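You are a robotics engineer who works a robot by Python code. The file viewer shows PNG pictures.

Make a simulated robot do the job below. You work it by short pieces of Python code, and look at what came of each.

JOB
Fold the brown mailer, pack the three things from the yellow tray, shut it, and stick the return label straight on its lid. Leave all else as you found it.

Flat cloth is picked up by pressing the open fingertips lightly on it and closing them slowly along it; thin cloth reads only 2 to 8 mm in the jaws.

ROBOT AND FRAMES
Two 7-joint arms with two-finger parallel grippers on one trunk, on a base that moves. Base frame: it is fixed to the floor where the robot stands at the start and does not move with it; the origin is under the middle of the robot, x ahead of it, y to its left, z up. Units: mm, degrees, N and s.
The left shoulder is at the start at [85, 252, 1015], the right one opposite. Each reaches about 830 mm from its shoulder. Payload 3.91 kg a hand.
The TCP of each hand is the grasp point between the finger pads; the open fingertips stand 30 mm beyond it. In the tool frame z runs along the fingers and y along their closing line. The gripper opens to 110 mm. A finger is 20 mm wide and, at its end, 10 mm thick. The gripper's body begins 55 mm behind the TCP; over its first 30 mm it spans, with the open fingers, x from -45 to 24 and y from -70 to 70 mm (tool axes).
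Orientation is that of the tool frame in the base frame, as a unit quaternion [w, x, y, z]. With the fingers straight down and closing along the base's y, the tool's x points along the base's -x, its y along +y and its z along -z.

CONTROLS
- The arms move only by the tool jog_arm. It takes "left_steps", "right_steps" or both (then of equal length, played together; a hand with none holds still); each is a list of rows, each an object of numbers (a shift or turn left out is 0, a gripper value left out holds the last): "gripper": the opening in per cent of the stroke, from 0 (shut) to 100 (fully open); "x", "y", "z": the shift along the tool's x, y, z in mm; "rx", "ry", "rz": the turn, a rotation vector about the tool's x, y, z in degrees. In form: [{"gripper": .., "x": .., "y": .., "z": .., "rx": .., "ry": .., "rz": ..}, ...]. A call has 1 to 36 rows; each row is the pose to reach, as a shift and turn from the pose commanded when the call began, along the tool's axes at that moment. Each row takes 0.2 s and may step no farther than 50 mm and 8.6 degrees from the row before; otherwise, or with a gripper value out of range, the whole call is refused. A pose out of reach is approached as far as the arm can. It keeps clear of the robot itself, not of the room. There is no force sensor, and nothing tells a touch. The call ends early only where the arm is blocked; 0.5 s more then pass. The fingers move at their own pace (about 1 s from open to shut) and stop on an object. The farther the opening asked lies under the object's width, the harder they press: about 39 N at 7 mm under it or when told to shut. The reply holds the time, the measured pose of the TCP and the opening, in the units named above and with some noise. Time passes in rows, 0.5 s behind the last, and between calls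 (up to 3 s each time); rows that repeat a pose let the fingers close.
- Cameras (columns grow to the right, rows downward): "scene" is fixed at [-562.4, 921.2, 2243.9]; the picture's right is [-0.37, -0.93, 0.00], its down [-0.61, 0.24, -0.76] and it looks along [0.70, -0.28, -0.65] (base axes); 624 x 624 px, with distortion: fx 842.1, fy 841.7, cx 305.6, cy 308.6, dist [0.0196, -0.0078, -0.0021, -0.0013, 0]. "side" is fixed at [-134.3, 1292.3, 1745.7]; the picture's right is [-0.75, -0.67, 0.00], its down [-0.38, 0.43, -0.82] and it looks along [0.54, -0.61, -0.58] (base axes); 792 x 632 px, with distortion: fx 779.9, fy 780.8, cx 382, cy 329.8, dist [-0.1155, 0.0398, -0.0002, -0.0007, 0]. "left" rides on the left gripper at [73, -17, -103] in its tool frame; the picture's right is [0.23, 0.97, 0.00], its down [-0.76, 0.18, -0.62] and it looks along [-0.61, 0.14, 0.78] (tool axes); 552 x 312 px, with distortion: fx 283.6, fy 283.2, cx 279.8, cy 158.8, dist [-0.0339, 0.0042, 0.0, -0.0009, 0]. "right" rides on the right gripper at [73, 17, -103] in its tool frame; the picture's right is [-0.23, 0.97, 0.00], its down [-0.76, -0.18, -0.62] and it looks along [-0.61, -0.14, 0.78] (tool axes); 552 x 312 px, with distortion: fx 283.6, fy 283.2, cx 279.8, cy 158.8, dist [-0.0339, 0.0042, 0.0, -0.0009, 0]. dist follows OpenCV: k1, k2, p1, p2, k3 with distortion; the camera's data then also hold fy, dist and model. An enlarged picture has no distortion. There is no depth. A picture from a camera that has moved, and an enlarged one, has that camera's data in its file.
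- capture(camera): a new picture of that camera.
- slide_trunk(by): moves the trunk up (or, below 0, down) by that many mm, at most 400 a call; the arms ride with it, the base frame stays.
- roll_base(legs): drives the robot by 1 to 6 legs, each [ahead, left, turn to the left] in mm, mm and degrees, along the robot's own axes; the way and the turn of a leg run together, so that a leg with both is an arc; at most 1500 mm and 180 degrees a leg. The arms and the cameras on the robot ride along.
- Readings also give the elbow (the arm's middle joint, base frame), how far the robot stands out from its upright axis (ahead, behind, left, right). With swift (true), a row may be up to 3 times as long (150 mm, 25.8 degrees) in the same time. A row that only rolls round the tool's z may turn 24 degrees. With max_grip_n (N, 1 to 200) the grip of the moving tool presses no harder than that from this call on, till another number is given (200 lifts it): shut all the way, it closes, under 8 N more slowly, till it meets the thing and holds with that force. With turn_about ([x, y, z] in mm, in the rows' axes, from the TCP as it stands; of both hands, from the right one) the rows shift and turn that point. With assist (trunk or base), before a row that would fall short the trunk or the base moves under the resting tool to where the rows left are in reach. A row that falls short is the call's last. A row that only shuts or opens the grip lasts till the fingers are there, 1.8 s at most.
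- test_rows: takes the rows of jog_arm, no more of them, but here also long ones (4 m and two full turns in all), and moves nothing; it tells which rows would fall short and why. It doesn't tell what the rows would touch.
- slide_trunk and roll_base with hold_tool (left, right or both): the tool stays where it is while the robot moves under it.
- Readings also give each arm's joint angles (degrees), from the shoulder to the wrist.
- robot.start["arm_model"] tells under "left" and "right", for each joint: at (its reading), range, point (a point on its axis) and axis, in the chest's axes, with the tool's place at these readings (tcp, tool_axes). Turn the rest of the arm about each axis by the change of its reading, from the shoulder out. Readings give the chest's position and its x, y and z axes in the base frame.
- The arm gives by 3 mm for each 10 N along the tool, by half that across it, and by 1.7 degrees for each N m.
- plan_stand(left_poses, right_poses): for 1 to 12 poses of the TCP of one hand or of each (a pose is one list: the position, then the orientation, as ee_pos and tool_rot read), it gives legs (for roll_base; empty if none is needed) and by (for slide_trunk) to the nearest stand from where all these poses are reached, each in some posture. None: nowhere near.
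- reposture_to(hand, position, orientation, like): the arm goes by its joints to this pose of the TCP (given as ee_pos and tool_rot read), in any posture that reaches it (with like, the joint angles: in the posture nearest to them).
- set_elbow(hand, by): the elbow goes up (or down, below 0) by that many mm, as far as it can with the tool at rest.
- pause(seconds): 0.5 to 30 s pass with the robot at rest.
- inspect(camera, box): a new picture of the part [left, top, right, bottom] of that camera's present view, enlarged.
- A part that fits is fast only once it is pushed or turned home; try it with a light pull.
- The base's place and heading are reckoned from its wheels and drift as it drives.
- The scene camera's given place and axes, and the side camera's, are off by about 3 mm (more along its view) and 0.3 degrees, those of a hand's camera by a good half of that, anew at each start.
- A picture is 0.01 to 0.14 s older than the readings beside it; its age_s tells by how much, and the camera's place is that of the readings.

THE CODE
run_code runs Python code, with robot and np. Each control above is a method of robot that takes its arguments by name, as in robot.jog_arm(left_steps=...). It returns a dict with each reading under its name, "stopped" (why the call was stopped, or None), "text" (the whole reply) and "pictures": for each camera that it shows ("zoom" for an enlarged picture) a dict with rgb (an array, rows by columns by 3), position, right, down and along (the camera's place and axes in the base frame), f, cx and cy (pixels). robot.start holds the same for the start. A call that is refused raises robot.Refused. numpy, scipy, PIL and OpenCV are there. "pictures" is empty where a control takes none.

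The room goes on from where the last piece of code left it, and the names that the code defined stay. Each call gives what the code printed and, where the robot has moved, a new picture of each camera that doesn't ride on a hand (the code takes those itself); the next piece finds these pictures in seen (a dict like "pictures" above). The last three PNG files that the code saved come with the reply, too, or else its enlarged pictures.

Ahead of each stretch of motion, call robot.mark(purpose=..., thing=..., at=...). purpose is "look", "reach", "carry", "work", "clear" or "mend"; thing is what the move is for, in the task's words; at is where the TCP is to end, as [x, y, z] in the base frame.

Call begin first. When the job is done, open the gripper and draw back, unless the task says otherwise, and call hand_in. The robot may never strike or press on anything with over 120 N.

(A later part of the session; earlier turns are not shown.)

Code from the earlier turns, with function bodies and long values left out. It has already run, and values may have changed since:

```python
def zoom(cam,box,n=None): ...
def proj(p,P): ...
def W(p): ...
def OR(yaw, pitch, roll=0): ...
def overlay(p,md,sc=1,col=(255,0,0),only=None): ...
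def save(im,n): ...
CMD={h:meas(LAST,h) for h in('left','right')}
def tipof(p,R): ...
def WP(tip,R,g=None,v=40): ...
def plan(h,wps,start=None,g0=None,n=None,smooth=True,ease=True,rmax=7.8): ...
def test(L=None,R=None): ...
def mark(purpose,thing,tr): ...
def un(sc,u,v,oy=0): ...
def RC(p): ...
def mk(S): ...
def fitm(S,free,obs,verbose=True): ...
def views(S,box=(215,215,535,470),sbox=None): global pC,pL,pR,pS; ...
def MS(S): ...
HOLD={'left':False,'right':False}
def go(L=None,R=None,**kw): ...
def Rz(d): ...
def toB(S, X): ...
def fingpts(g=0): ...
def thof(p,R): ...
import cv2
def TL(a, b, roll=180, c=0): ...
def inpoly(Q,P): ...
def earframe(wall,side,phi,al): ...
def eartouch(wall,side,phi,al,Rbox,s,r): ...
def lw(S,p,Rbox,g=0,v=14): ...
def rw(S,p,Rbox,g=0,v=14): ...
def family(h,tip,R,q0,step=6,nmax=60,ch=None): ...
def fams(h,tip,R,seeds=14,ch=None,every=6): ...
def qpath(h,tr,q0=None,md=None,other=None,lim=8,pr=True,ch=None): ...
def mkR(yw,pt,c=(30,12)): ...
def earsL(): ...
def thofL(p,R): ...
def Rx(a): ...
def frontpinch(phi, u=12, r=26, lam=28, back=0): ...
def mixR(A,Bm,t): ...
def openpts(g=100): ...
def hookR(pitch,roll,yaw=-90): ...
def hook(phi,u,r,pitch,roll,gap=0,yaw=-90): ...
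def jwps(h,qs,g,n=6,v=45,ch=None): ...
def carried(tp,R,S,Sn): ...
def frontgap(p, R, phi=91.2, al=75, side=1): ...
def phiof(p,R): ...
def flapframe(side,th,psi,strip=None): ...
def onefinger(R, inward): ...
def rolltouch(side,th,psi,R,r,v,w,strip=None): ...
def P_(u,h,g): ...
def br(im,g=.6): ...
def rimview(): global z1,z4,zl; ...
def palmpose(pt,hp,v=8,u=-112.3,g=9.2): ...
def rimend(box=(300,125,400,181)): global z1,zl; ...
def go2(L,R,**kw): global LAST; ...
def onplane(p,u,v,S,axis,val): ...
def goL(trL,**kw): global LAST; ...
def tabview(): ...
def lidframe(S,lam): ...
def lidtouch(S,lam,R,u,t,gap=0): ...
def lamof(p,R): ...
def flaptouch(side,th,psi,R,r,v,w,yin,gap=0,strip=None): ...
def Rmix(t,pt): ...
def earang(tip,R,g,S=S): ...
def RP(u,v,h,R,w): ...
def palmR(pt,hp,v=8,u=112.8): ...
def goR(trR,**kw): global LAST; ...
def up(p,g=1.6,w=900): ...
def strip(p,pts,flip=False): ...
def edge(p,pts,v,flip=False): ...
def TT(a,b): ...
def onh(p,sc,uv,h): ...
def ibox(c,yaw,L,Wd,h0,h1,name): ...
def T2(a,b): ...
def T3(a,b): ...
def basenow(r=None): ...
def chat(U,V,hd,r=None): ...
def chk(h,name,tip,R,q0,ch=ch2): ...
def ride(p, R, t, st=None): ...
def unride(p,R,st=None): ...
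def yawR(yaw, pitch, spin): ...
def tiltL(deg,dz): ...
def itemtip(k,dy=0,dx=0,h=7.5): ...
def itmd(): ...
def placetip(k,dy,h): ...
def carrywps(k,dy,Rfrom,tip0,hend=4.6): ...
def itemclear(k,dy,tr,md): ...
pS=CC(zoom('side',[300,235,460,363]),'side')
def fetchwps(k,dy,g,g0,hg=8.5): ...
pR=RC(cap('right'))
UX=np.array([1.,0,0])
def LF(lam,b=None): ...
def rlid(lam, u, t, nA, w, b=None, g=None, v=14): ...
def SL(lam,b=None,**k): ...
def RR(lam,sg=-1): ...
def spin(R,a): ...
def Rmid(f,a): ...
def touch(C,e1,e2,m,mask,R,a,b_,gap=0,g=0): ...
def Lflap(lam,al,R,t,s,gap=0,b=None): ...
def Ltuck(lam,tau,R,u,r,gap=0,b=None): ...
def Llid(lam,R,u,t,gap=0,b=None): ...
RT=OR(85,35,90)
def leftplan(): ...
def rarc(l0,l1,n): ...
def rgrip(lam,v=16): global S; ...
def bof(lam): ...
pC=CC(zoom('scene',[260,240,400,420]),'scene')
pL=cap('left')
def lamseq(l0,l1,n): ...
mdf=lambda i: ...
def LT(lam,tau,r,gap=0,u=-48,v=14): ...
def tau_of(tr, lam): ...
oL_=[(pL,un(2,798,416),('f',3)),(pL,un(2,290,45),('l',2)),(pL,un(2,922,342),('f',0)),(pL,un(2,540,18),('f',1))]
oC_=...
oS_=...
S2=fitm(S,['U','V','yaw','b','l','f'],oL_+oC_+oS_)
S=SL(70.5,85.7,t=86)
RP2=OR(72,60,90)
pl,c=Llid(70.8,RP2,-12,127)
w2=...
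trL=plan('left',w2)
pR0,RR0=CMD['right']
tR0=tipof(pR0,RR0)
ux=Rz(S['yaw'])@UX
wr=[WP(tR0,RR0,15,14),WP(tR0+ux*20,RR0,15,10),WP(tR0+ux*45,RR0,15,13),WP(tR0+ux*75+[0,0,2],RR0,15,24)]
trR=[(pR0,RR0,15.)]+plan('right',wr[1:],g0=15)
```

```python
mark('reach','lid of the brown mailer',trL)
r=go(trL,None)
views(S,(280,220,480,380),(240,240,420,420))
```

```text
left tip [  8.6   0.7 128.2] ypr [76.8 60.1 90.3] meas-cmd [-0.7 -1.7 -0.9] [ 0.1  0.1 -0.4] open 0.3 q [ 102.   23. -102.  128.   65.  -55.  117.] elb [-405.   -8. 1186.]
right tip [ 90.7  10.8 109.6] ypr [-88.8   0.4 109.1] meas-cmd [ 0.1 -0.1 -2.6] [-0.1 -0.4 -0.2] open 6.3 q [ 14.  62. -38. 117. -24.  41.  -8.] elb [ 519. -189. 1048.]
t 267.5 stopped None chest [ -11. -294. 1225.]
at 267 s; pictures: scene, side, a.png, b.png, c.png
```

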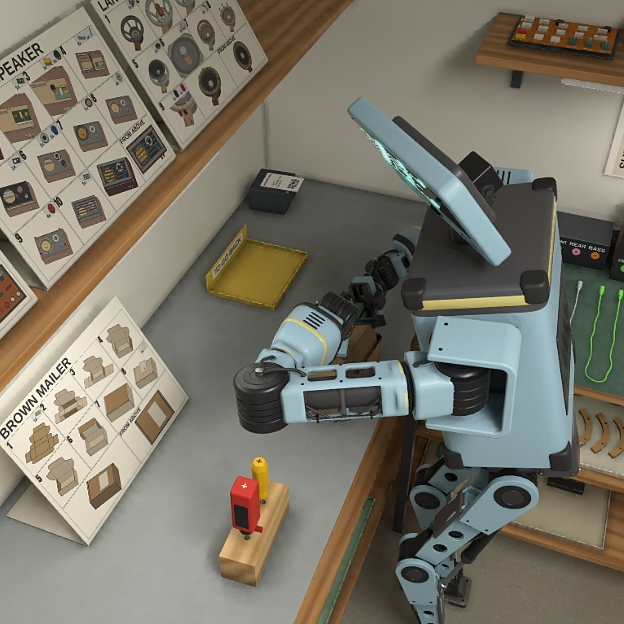

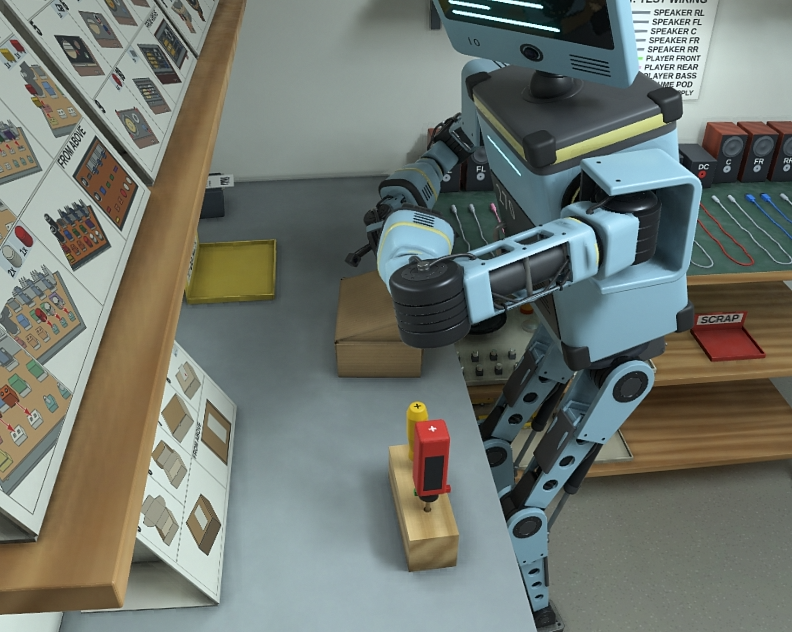

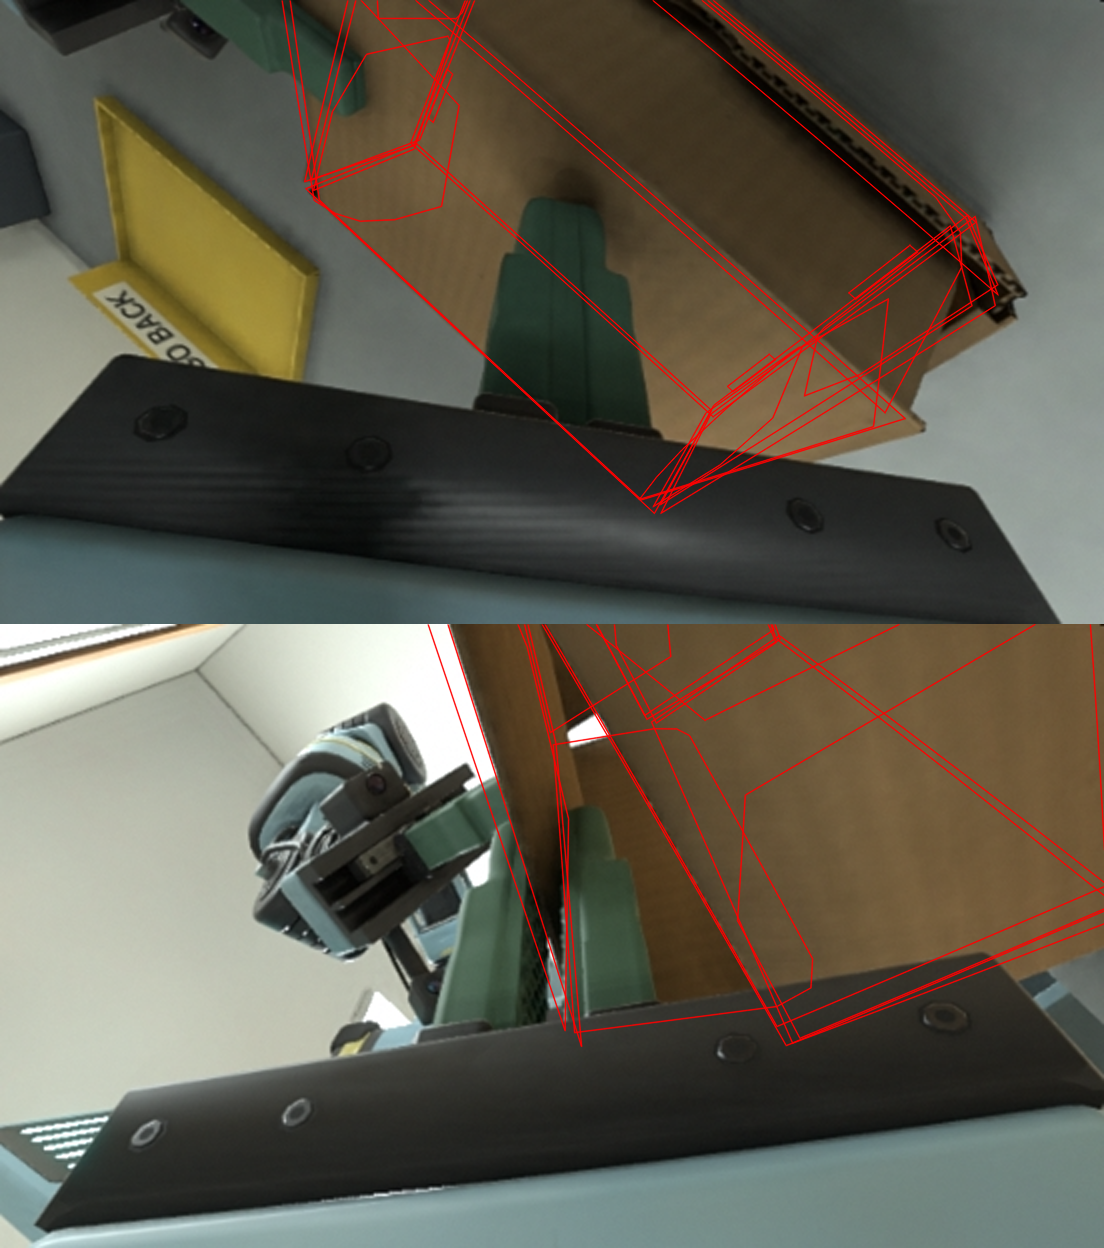

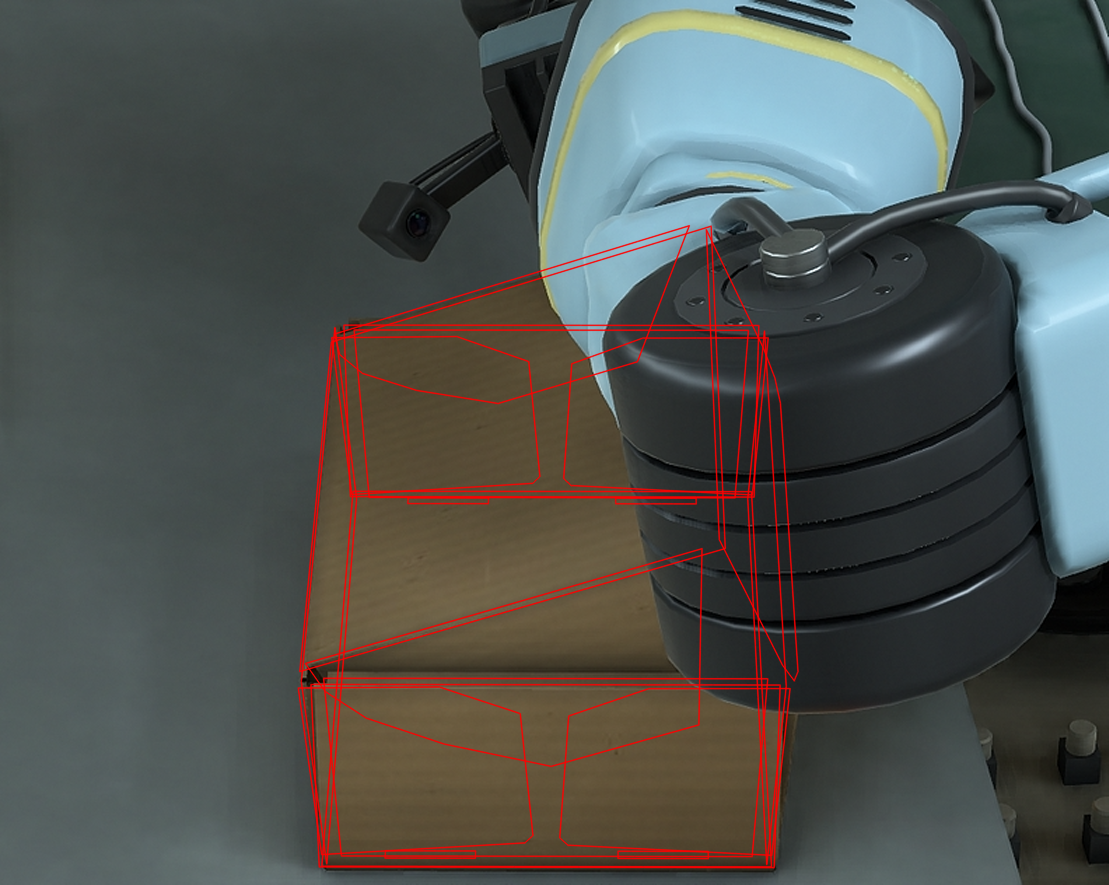

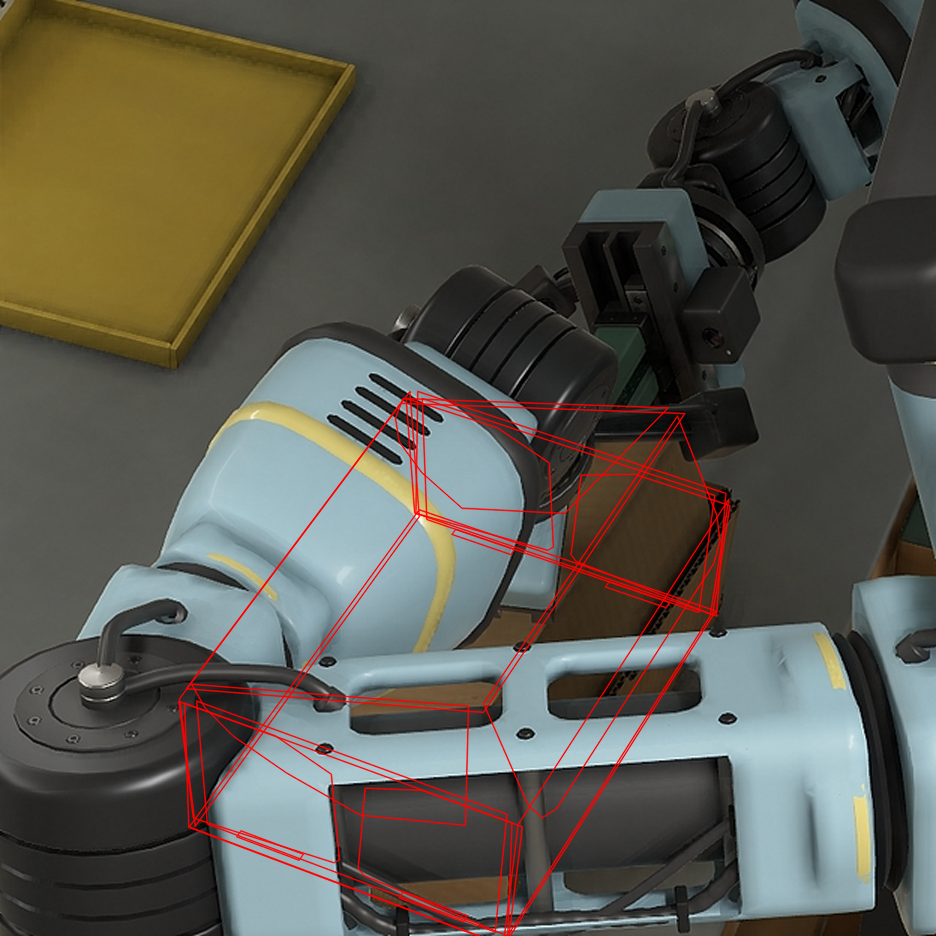

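```python
mark('clear','lid of the brown mailer',trR)
r=go(None,trR)
views(S,(280,220,480,380),(240,240,420,420))
```

```text
left tip [  8.3   1.  128.4] ypr [76.9 60.  90.1] meas-cmd [-1.  -1.4 -0.7] [ 0.1  0.  -0.4] open 0.3 q [ 102.   23. -102.  128.   65.  -54.  117.] elb [-401.   -6. 1188.]
right tip [166.    5.3 112.6] ypr [-88.9   0.4 109. ] meas-cmd [ 0.7  0.4 -1.6] [-0.  -0.4 -0.1] open 16.4 q [  2.  72. -28. 113. -13.  52. -18.] elb [ 546. -205. 1101.]
t 269.7 stopped None chest [ -11. -294. 1225.]
at 270 s; pictures: scene, side, a.png, b.png, c.png
```

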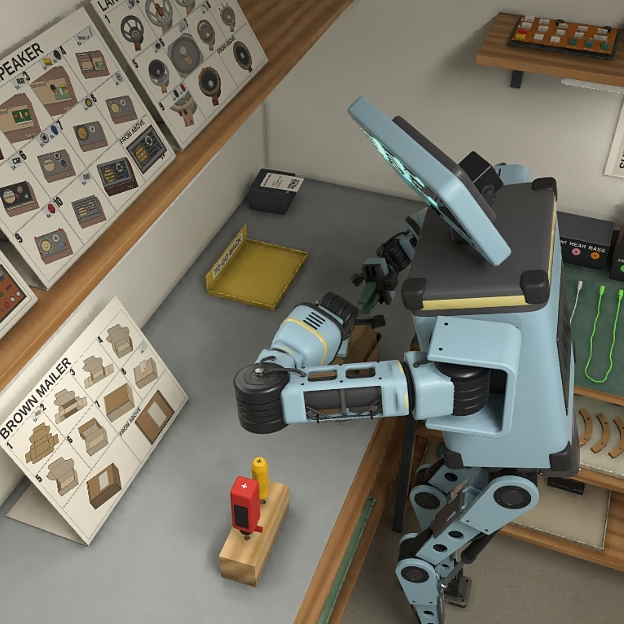

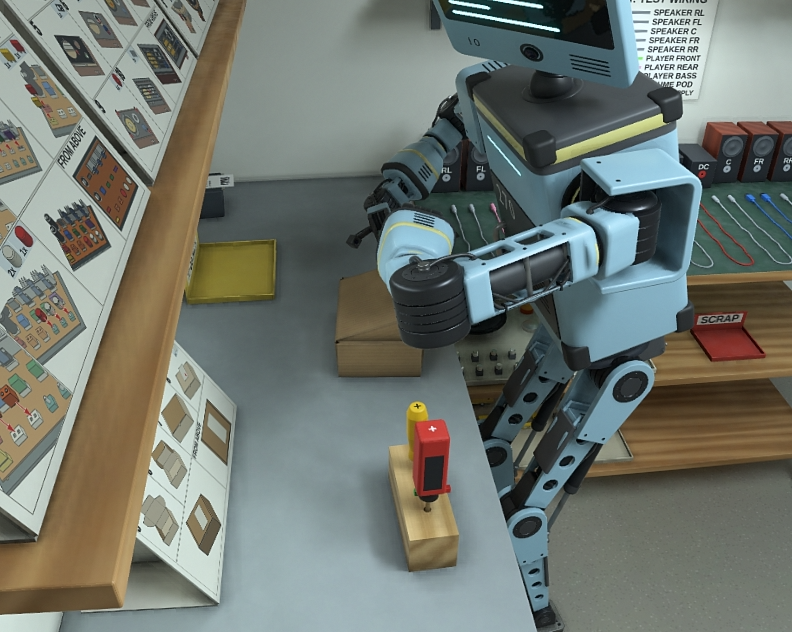

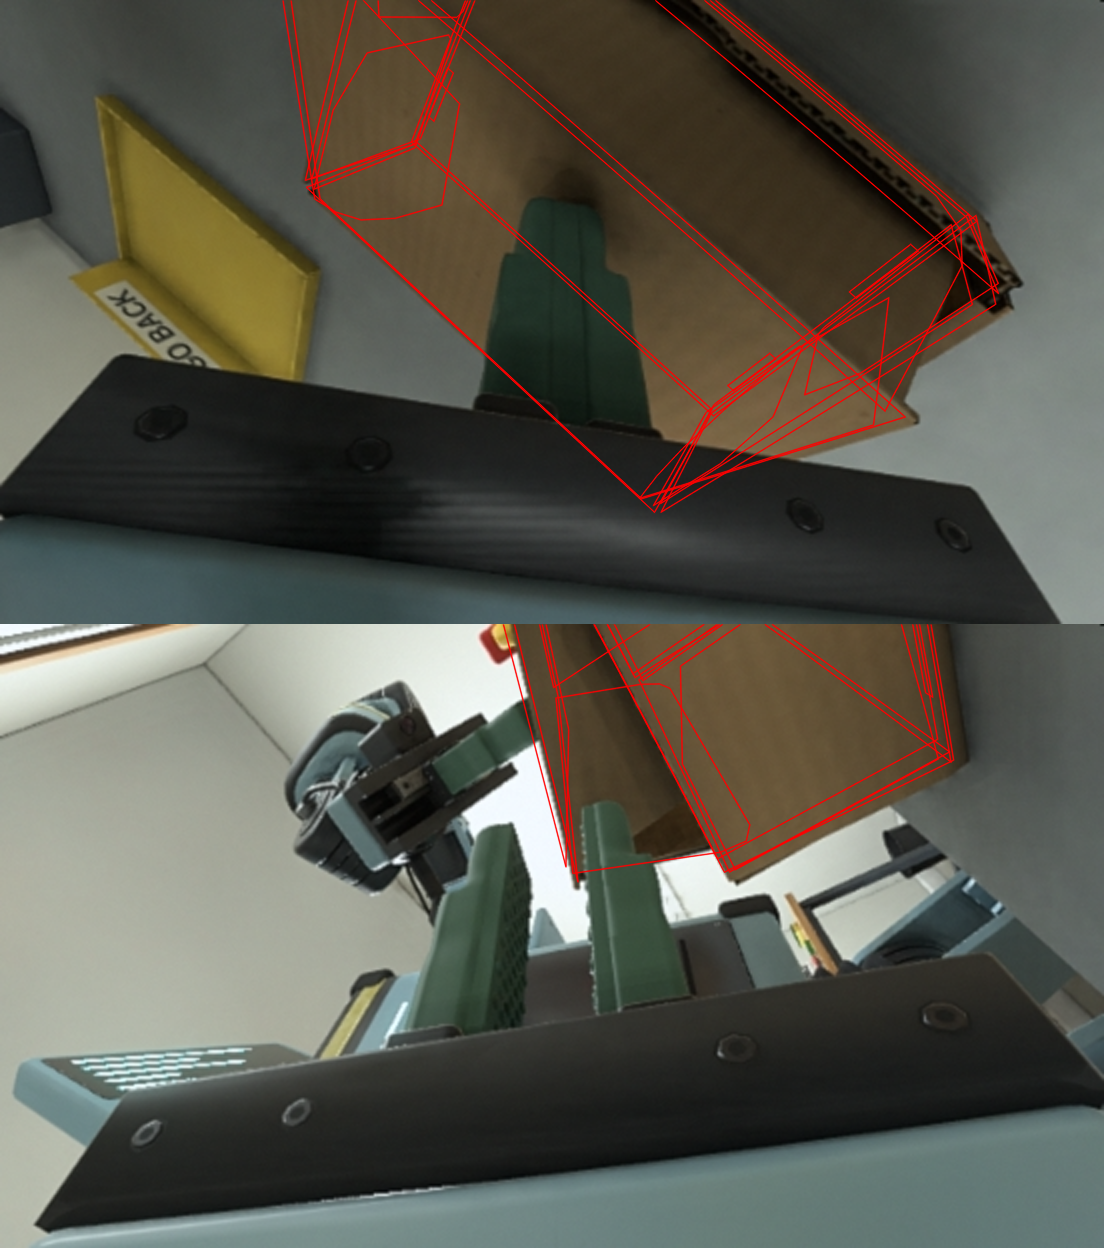

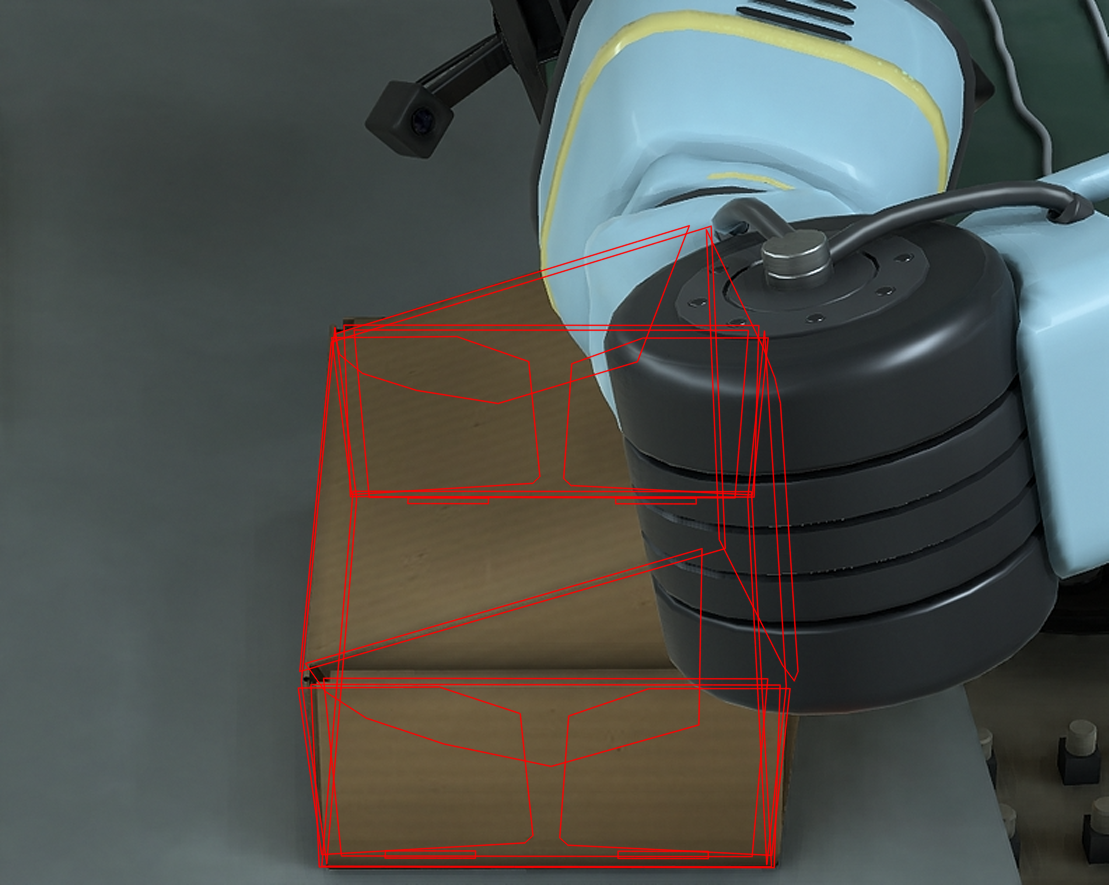

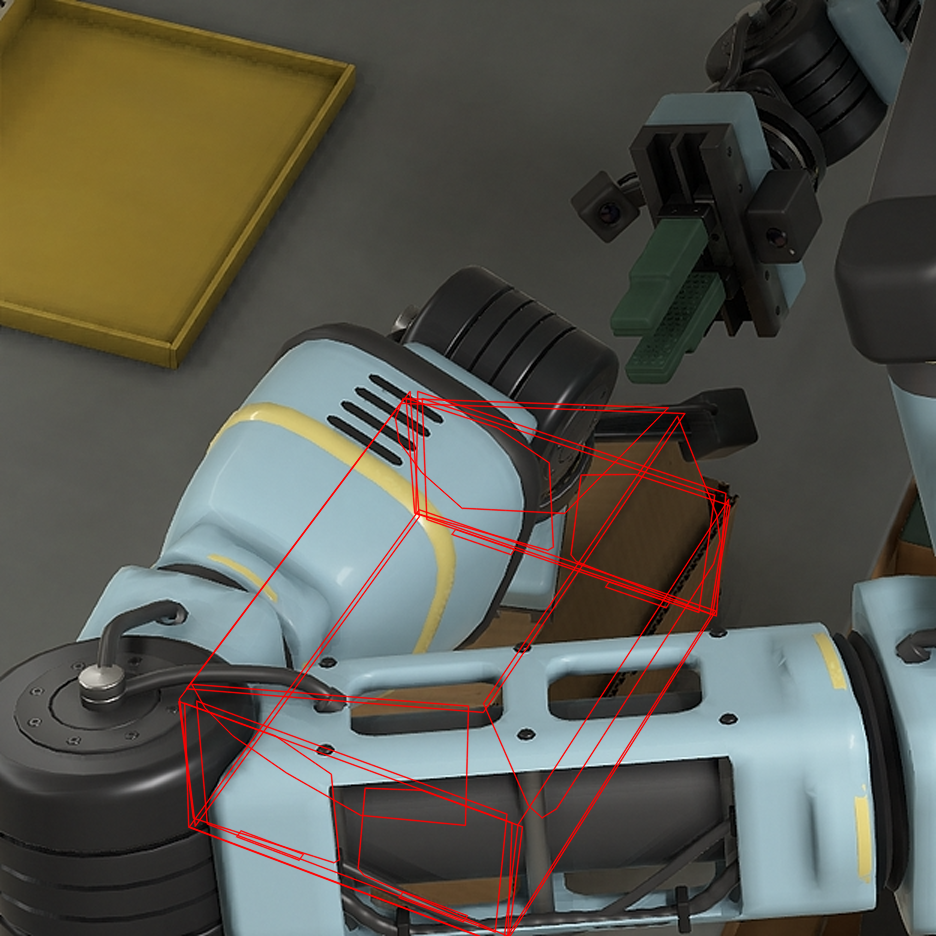

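```python
pz=RC(zoom('right',[240,0,420,150])); print(pz['rgb'].shape)
im=cv2.resize(br(pz['rgb']) if False else np.clip(pz['rgb']*1.8,0,255).astype(np.uint8),None,fx=2,fy=2,interpolation=cv2.INTER_CUBIC)
S=dict(S,U=25,V=35,yaw=-4.2); S=SL(71.5,85.7)
for a,c in ((90,(255,0,0)),(105,(0,255,0)),(120,(0,128,255)),(135,(255,255,0))):
    P=mk(dict(S,dR=a))['dR']; q=(proj(pz,W(P))+.5)*2-.5
    cv2.polylines(im,[q.astype(np.int32)],True,c,1,cv2.LINE_AA)
save(im,'a.png')
```

```text
(315, 552, 3)
at 270 s; pictures: a.png
```

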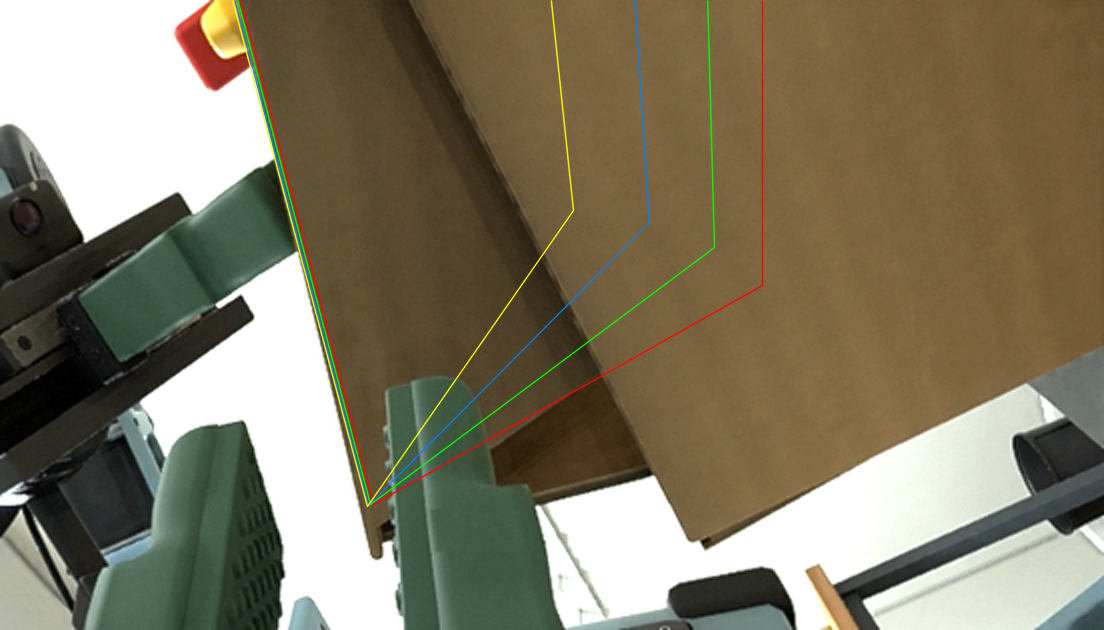

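```python
p1=zoom('scene',[120,375,190,455]); p2=zoom('side',[180,385,250,475]); p3=zoom('scene',[240,155,320,225])
f=lambda p:cv2.resize(p['rgb'],None,fx=1.5,fy=1.5,interpolation=cv2.INTER_CUBIC)
save(f(p1),'a.png'); save(f(p2),'b.png'); save(f(p3),'c.png')
```

```text
at 270 s; pictures: a.png, b.png, c.png
```

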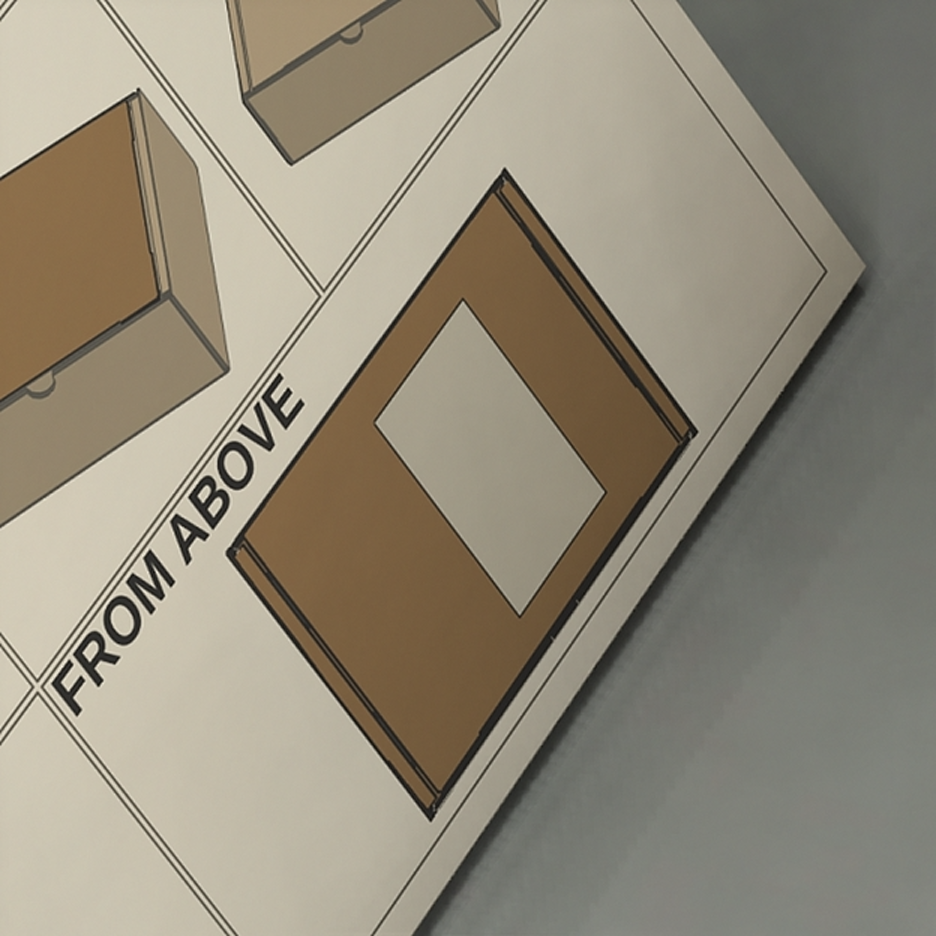

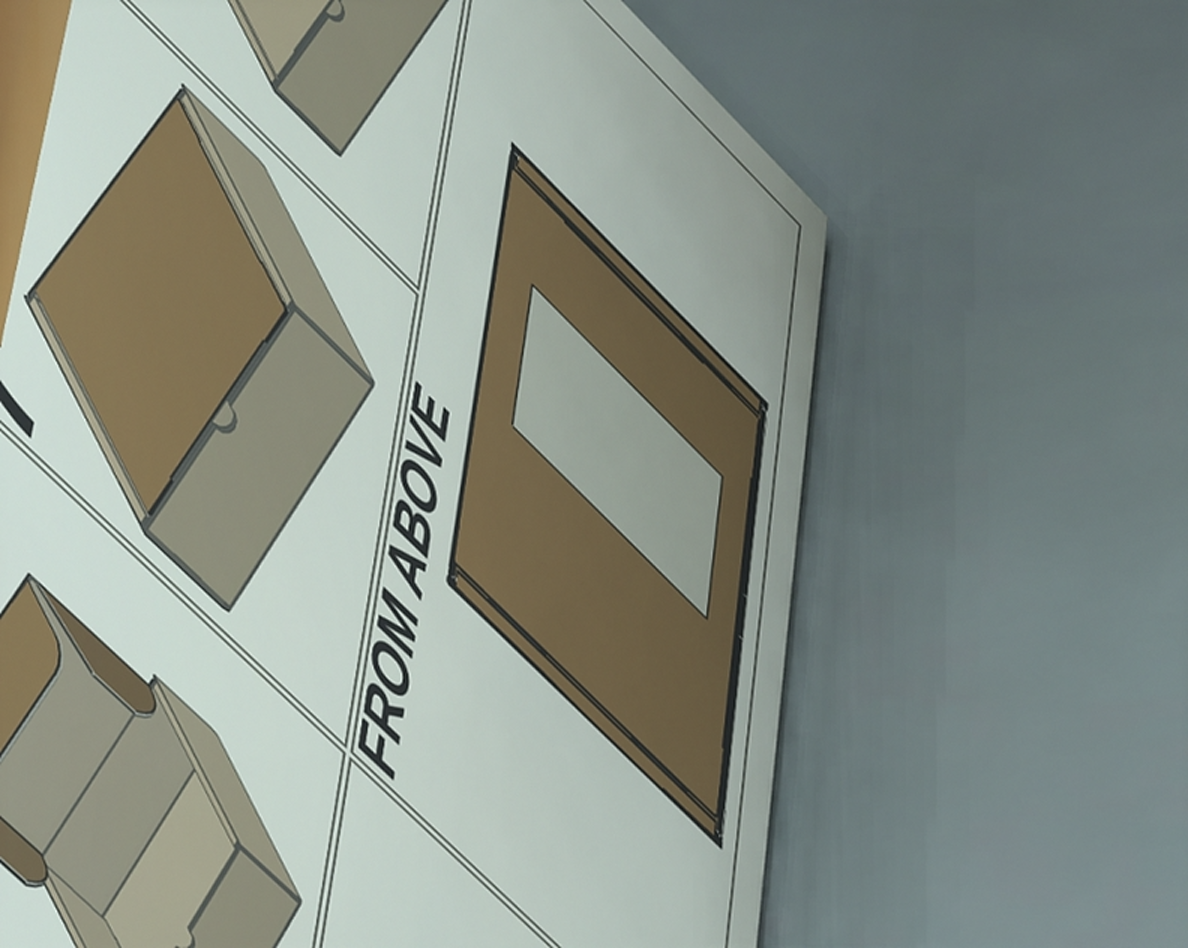

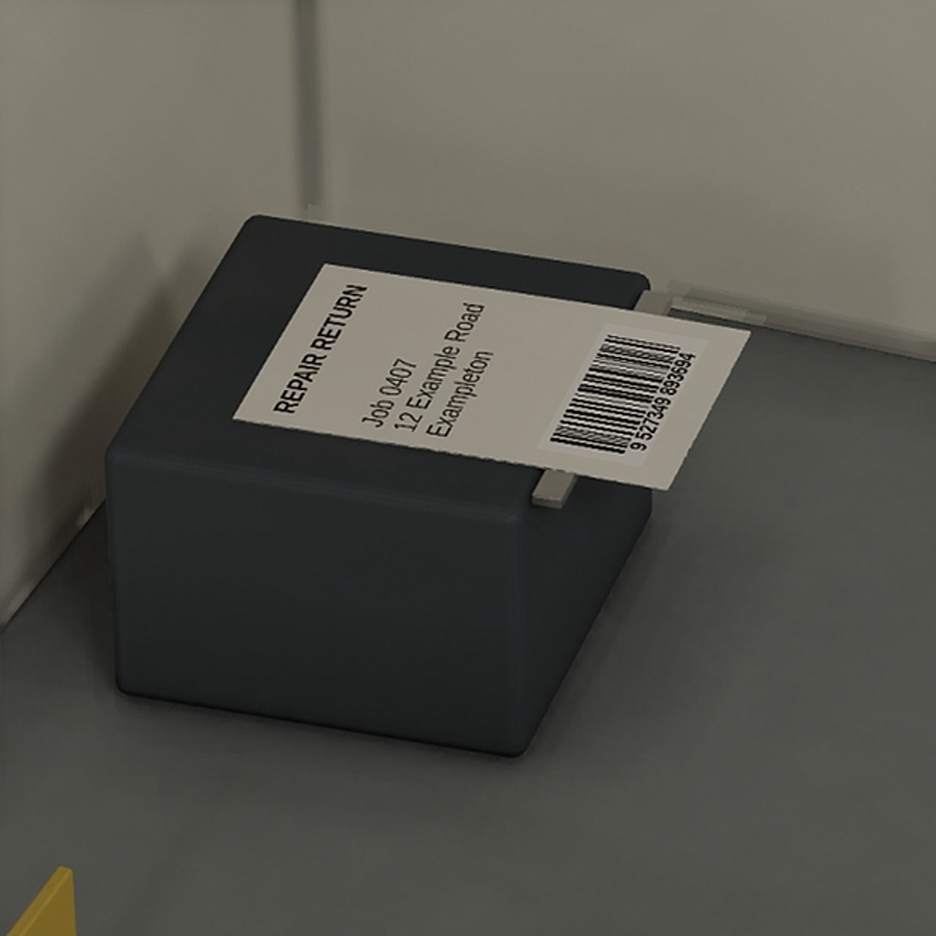

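```python
HOLD['right']=False
n=7; ls=lamseq(70.8,92,n)
trL=[lw(S,Llid(l,RP2,-13,np.interp(l,[71,92],[127,125]))[0],RP2)[:3] for l in ls]
qL=qpath('left',trL,md=lambda i: mk(SL(ls[i],t=80,dR=96)))
t=test(trL,None)
if 'every row' in t['text']:
    mark('work','lid of the brown mailer',trL)
    r=go(trL,None)
    S=SL(91,85.7,t=80,dR=96); views(S,(280,220,480,380),(240,240,420,420))
```

```text
0 [  9.   0. 125.] [ 101.   22. -102.  128.   64.  -55.  119.]  [-401.   -5. 1185.] {'fing-l': 2} {}
1 [  9.  -2. 117.] [ 100.   22. -103.  128.   62.  -55.  119.]  [-401.   -6. 1179.] {'fing-l': 2} {}
2 [  9.  -4. 109.] [  99.   22. -103.  127.   61.  -54.  119.]  [-401.   -6. 1173.] {'fing-l': 2} {}
3 [  9.  -5. 100.] [  98.   22. -104.  127.   59.  -54.  120.]  [-400.   -7. 1167.] {'fing-l': 2} {}
4 [ 9. -6. 92.] [  97.   22. -105.  127.   58.  -54.  120.]  [-400.   -8. 1162.] {'fing-l': 2} {}
5 [ 9. -6. 84.] [  96.   22. -106.  126.   56.  -53.  120.]  [-399.   -9. 1156.] {'fing-l': 2} {}
6 [ 9. -6. 80.] [  96.   22. -106.  126.   56.  -53.  119.]  [-399.   -9. 1154.] {'fing-l': 2} {}
every row is in reach
left tip [ 6.9 -8.7 81.5] ypr [76.  59.9 90.6] meas-cmd [-2.1 -2.5  1.5] [ 0.3  0.  -0.3] open 0.3 q [  96.   22. -106.  126.   56.  -53.  119.] elb [-400.  -10. 1155.]
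right tip [165.5   5.2 112.8] ypr [-88.9   0.3 109. ] meas-cmd [ 0.2  0.4 -1.5] [ 0.  -0.3 -0.1] open 16.4 q [  2.  72. -28. 114. -13.  52. -18.] elb [ 548. -206. 1099.]
t 271.3 stopped None chest [ -11. -294. 1225.]
at 271 s; pictures: scene, side, a.png, b.png, c.png
```

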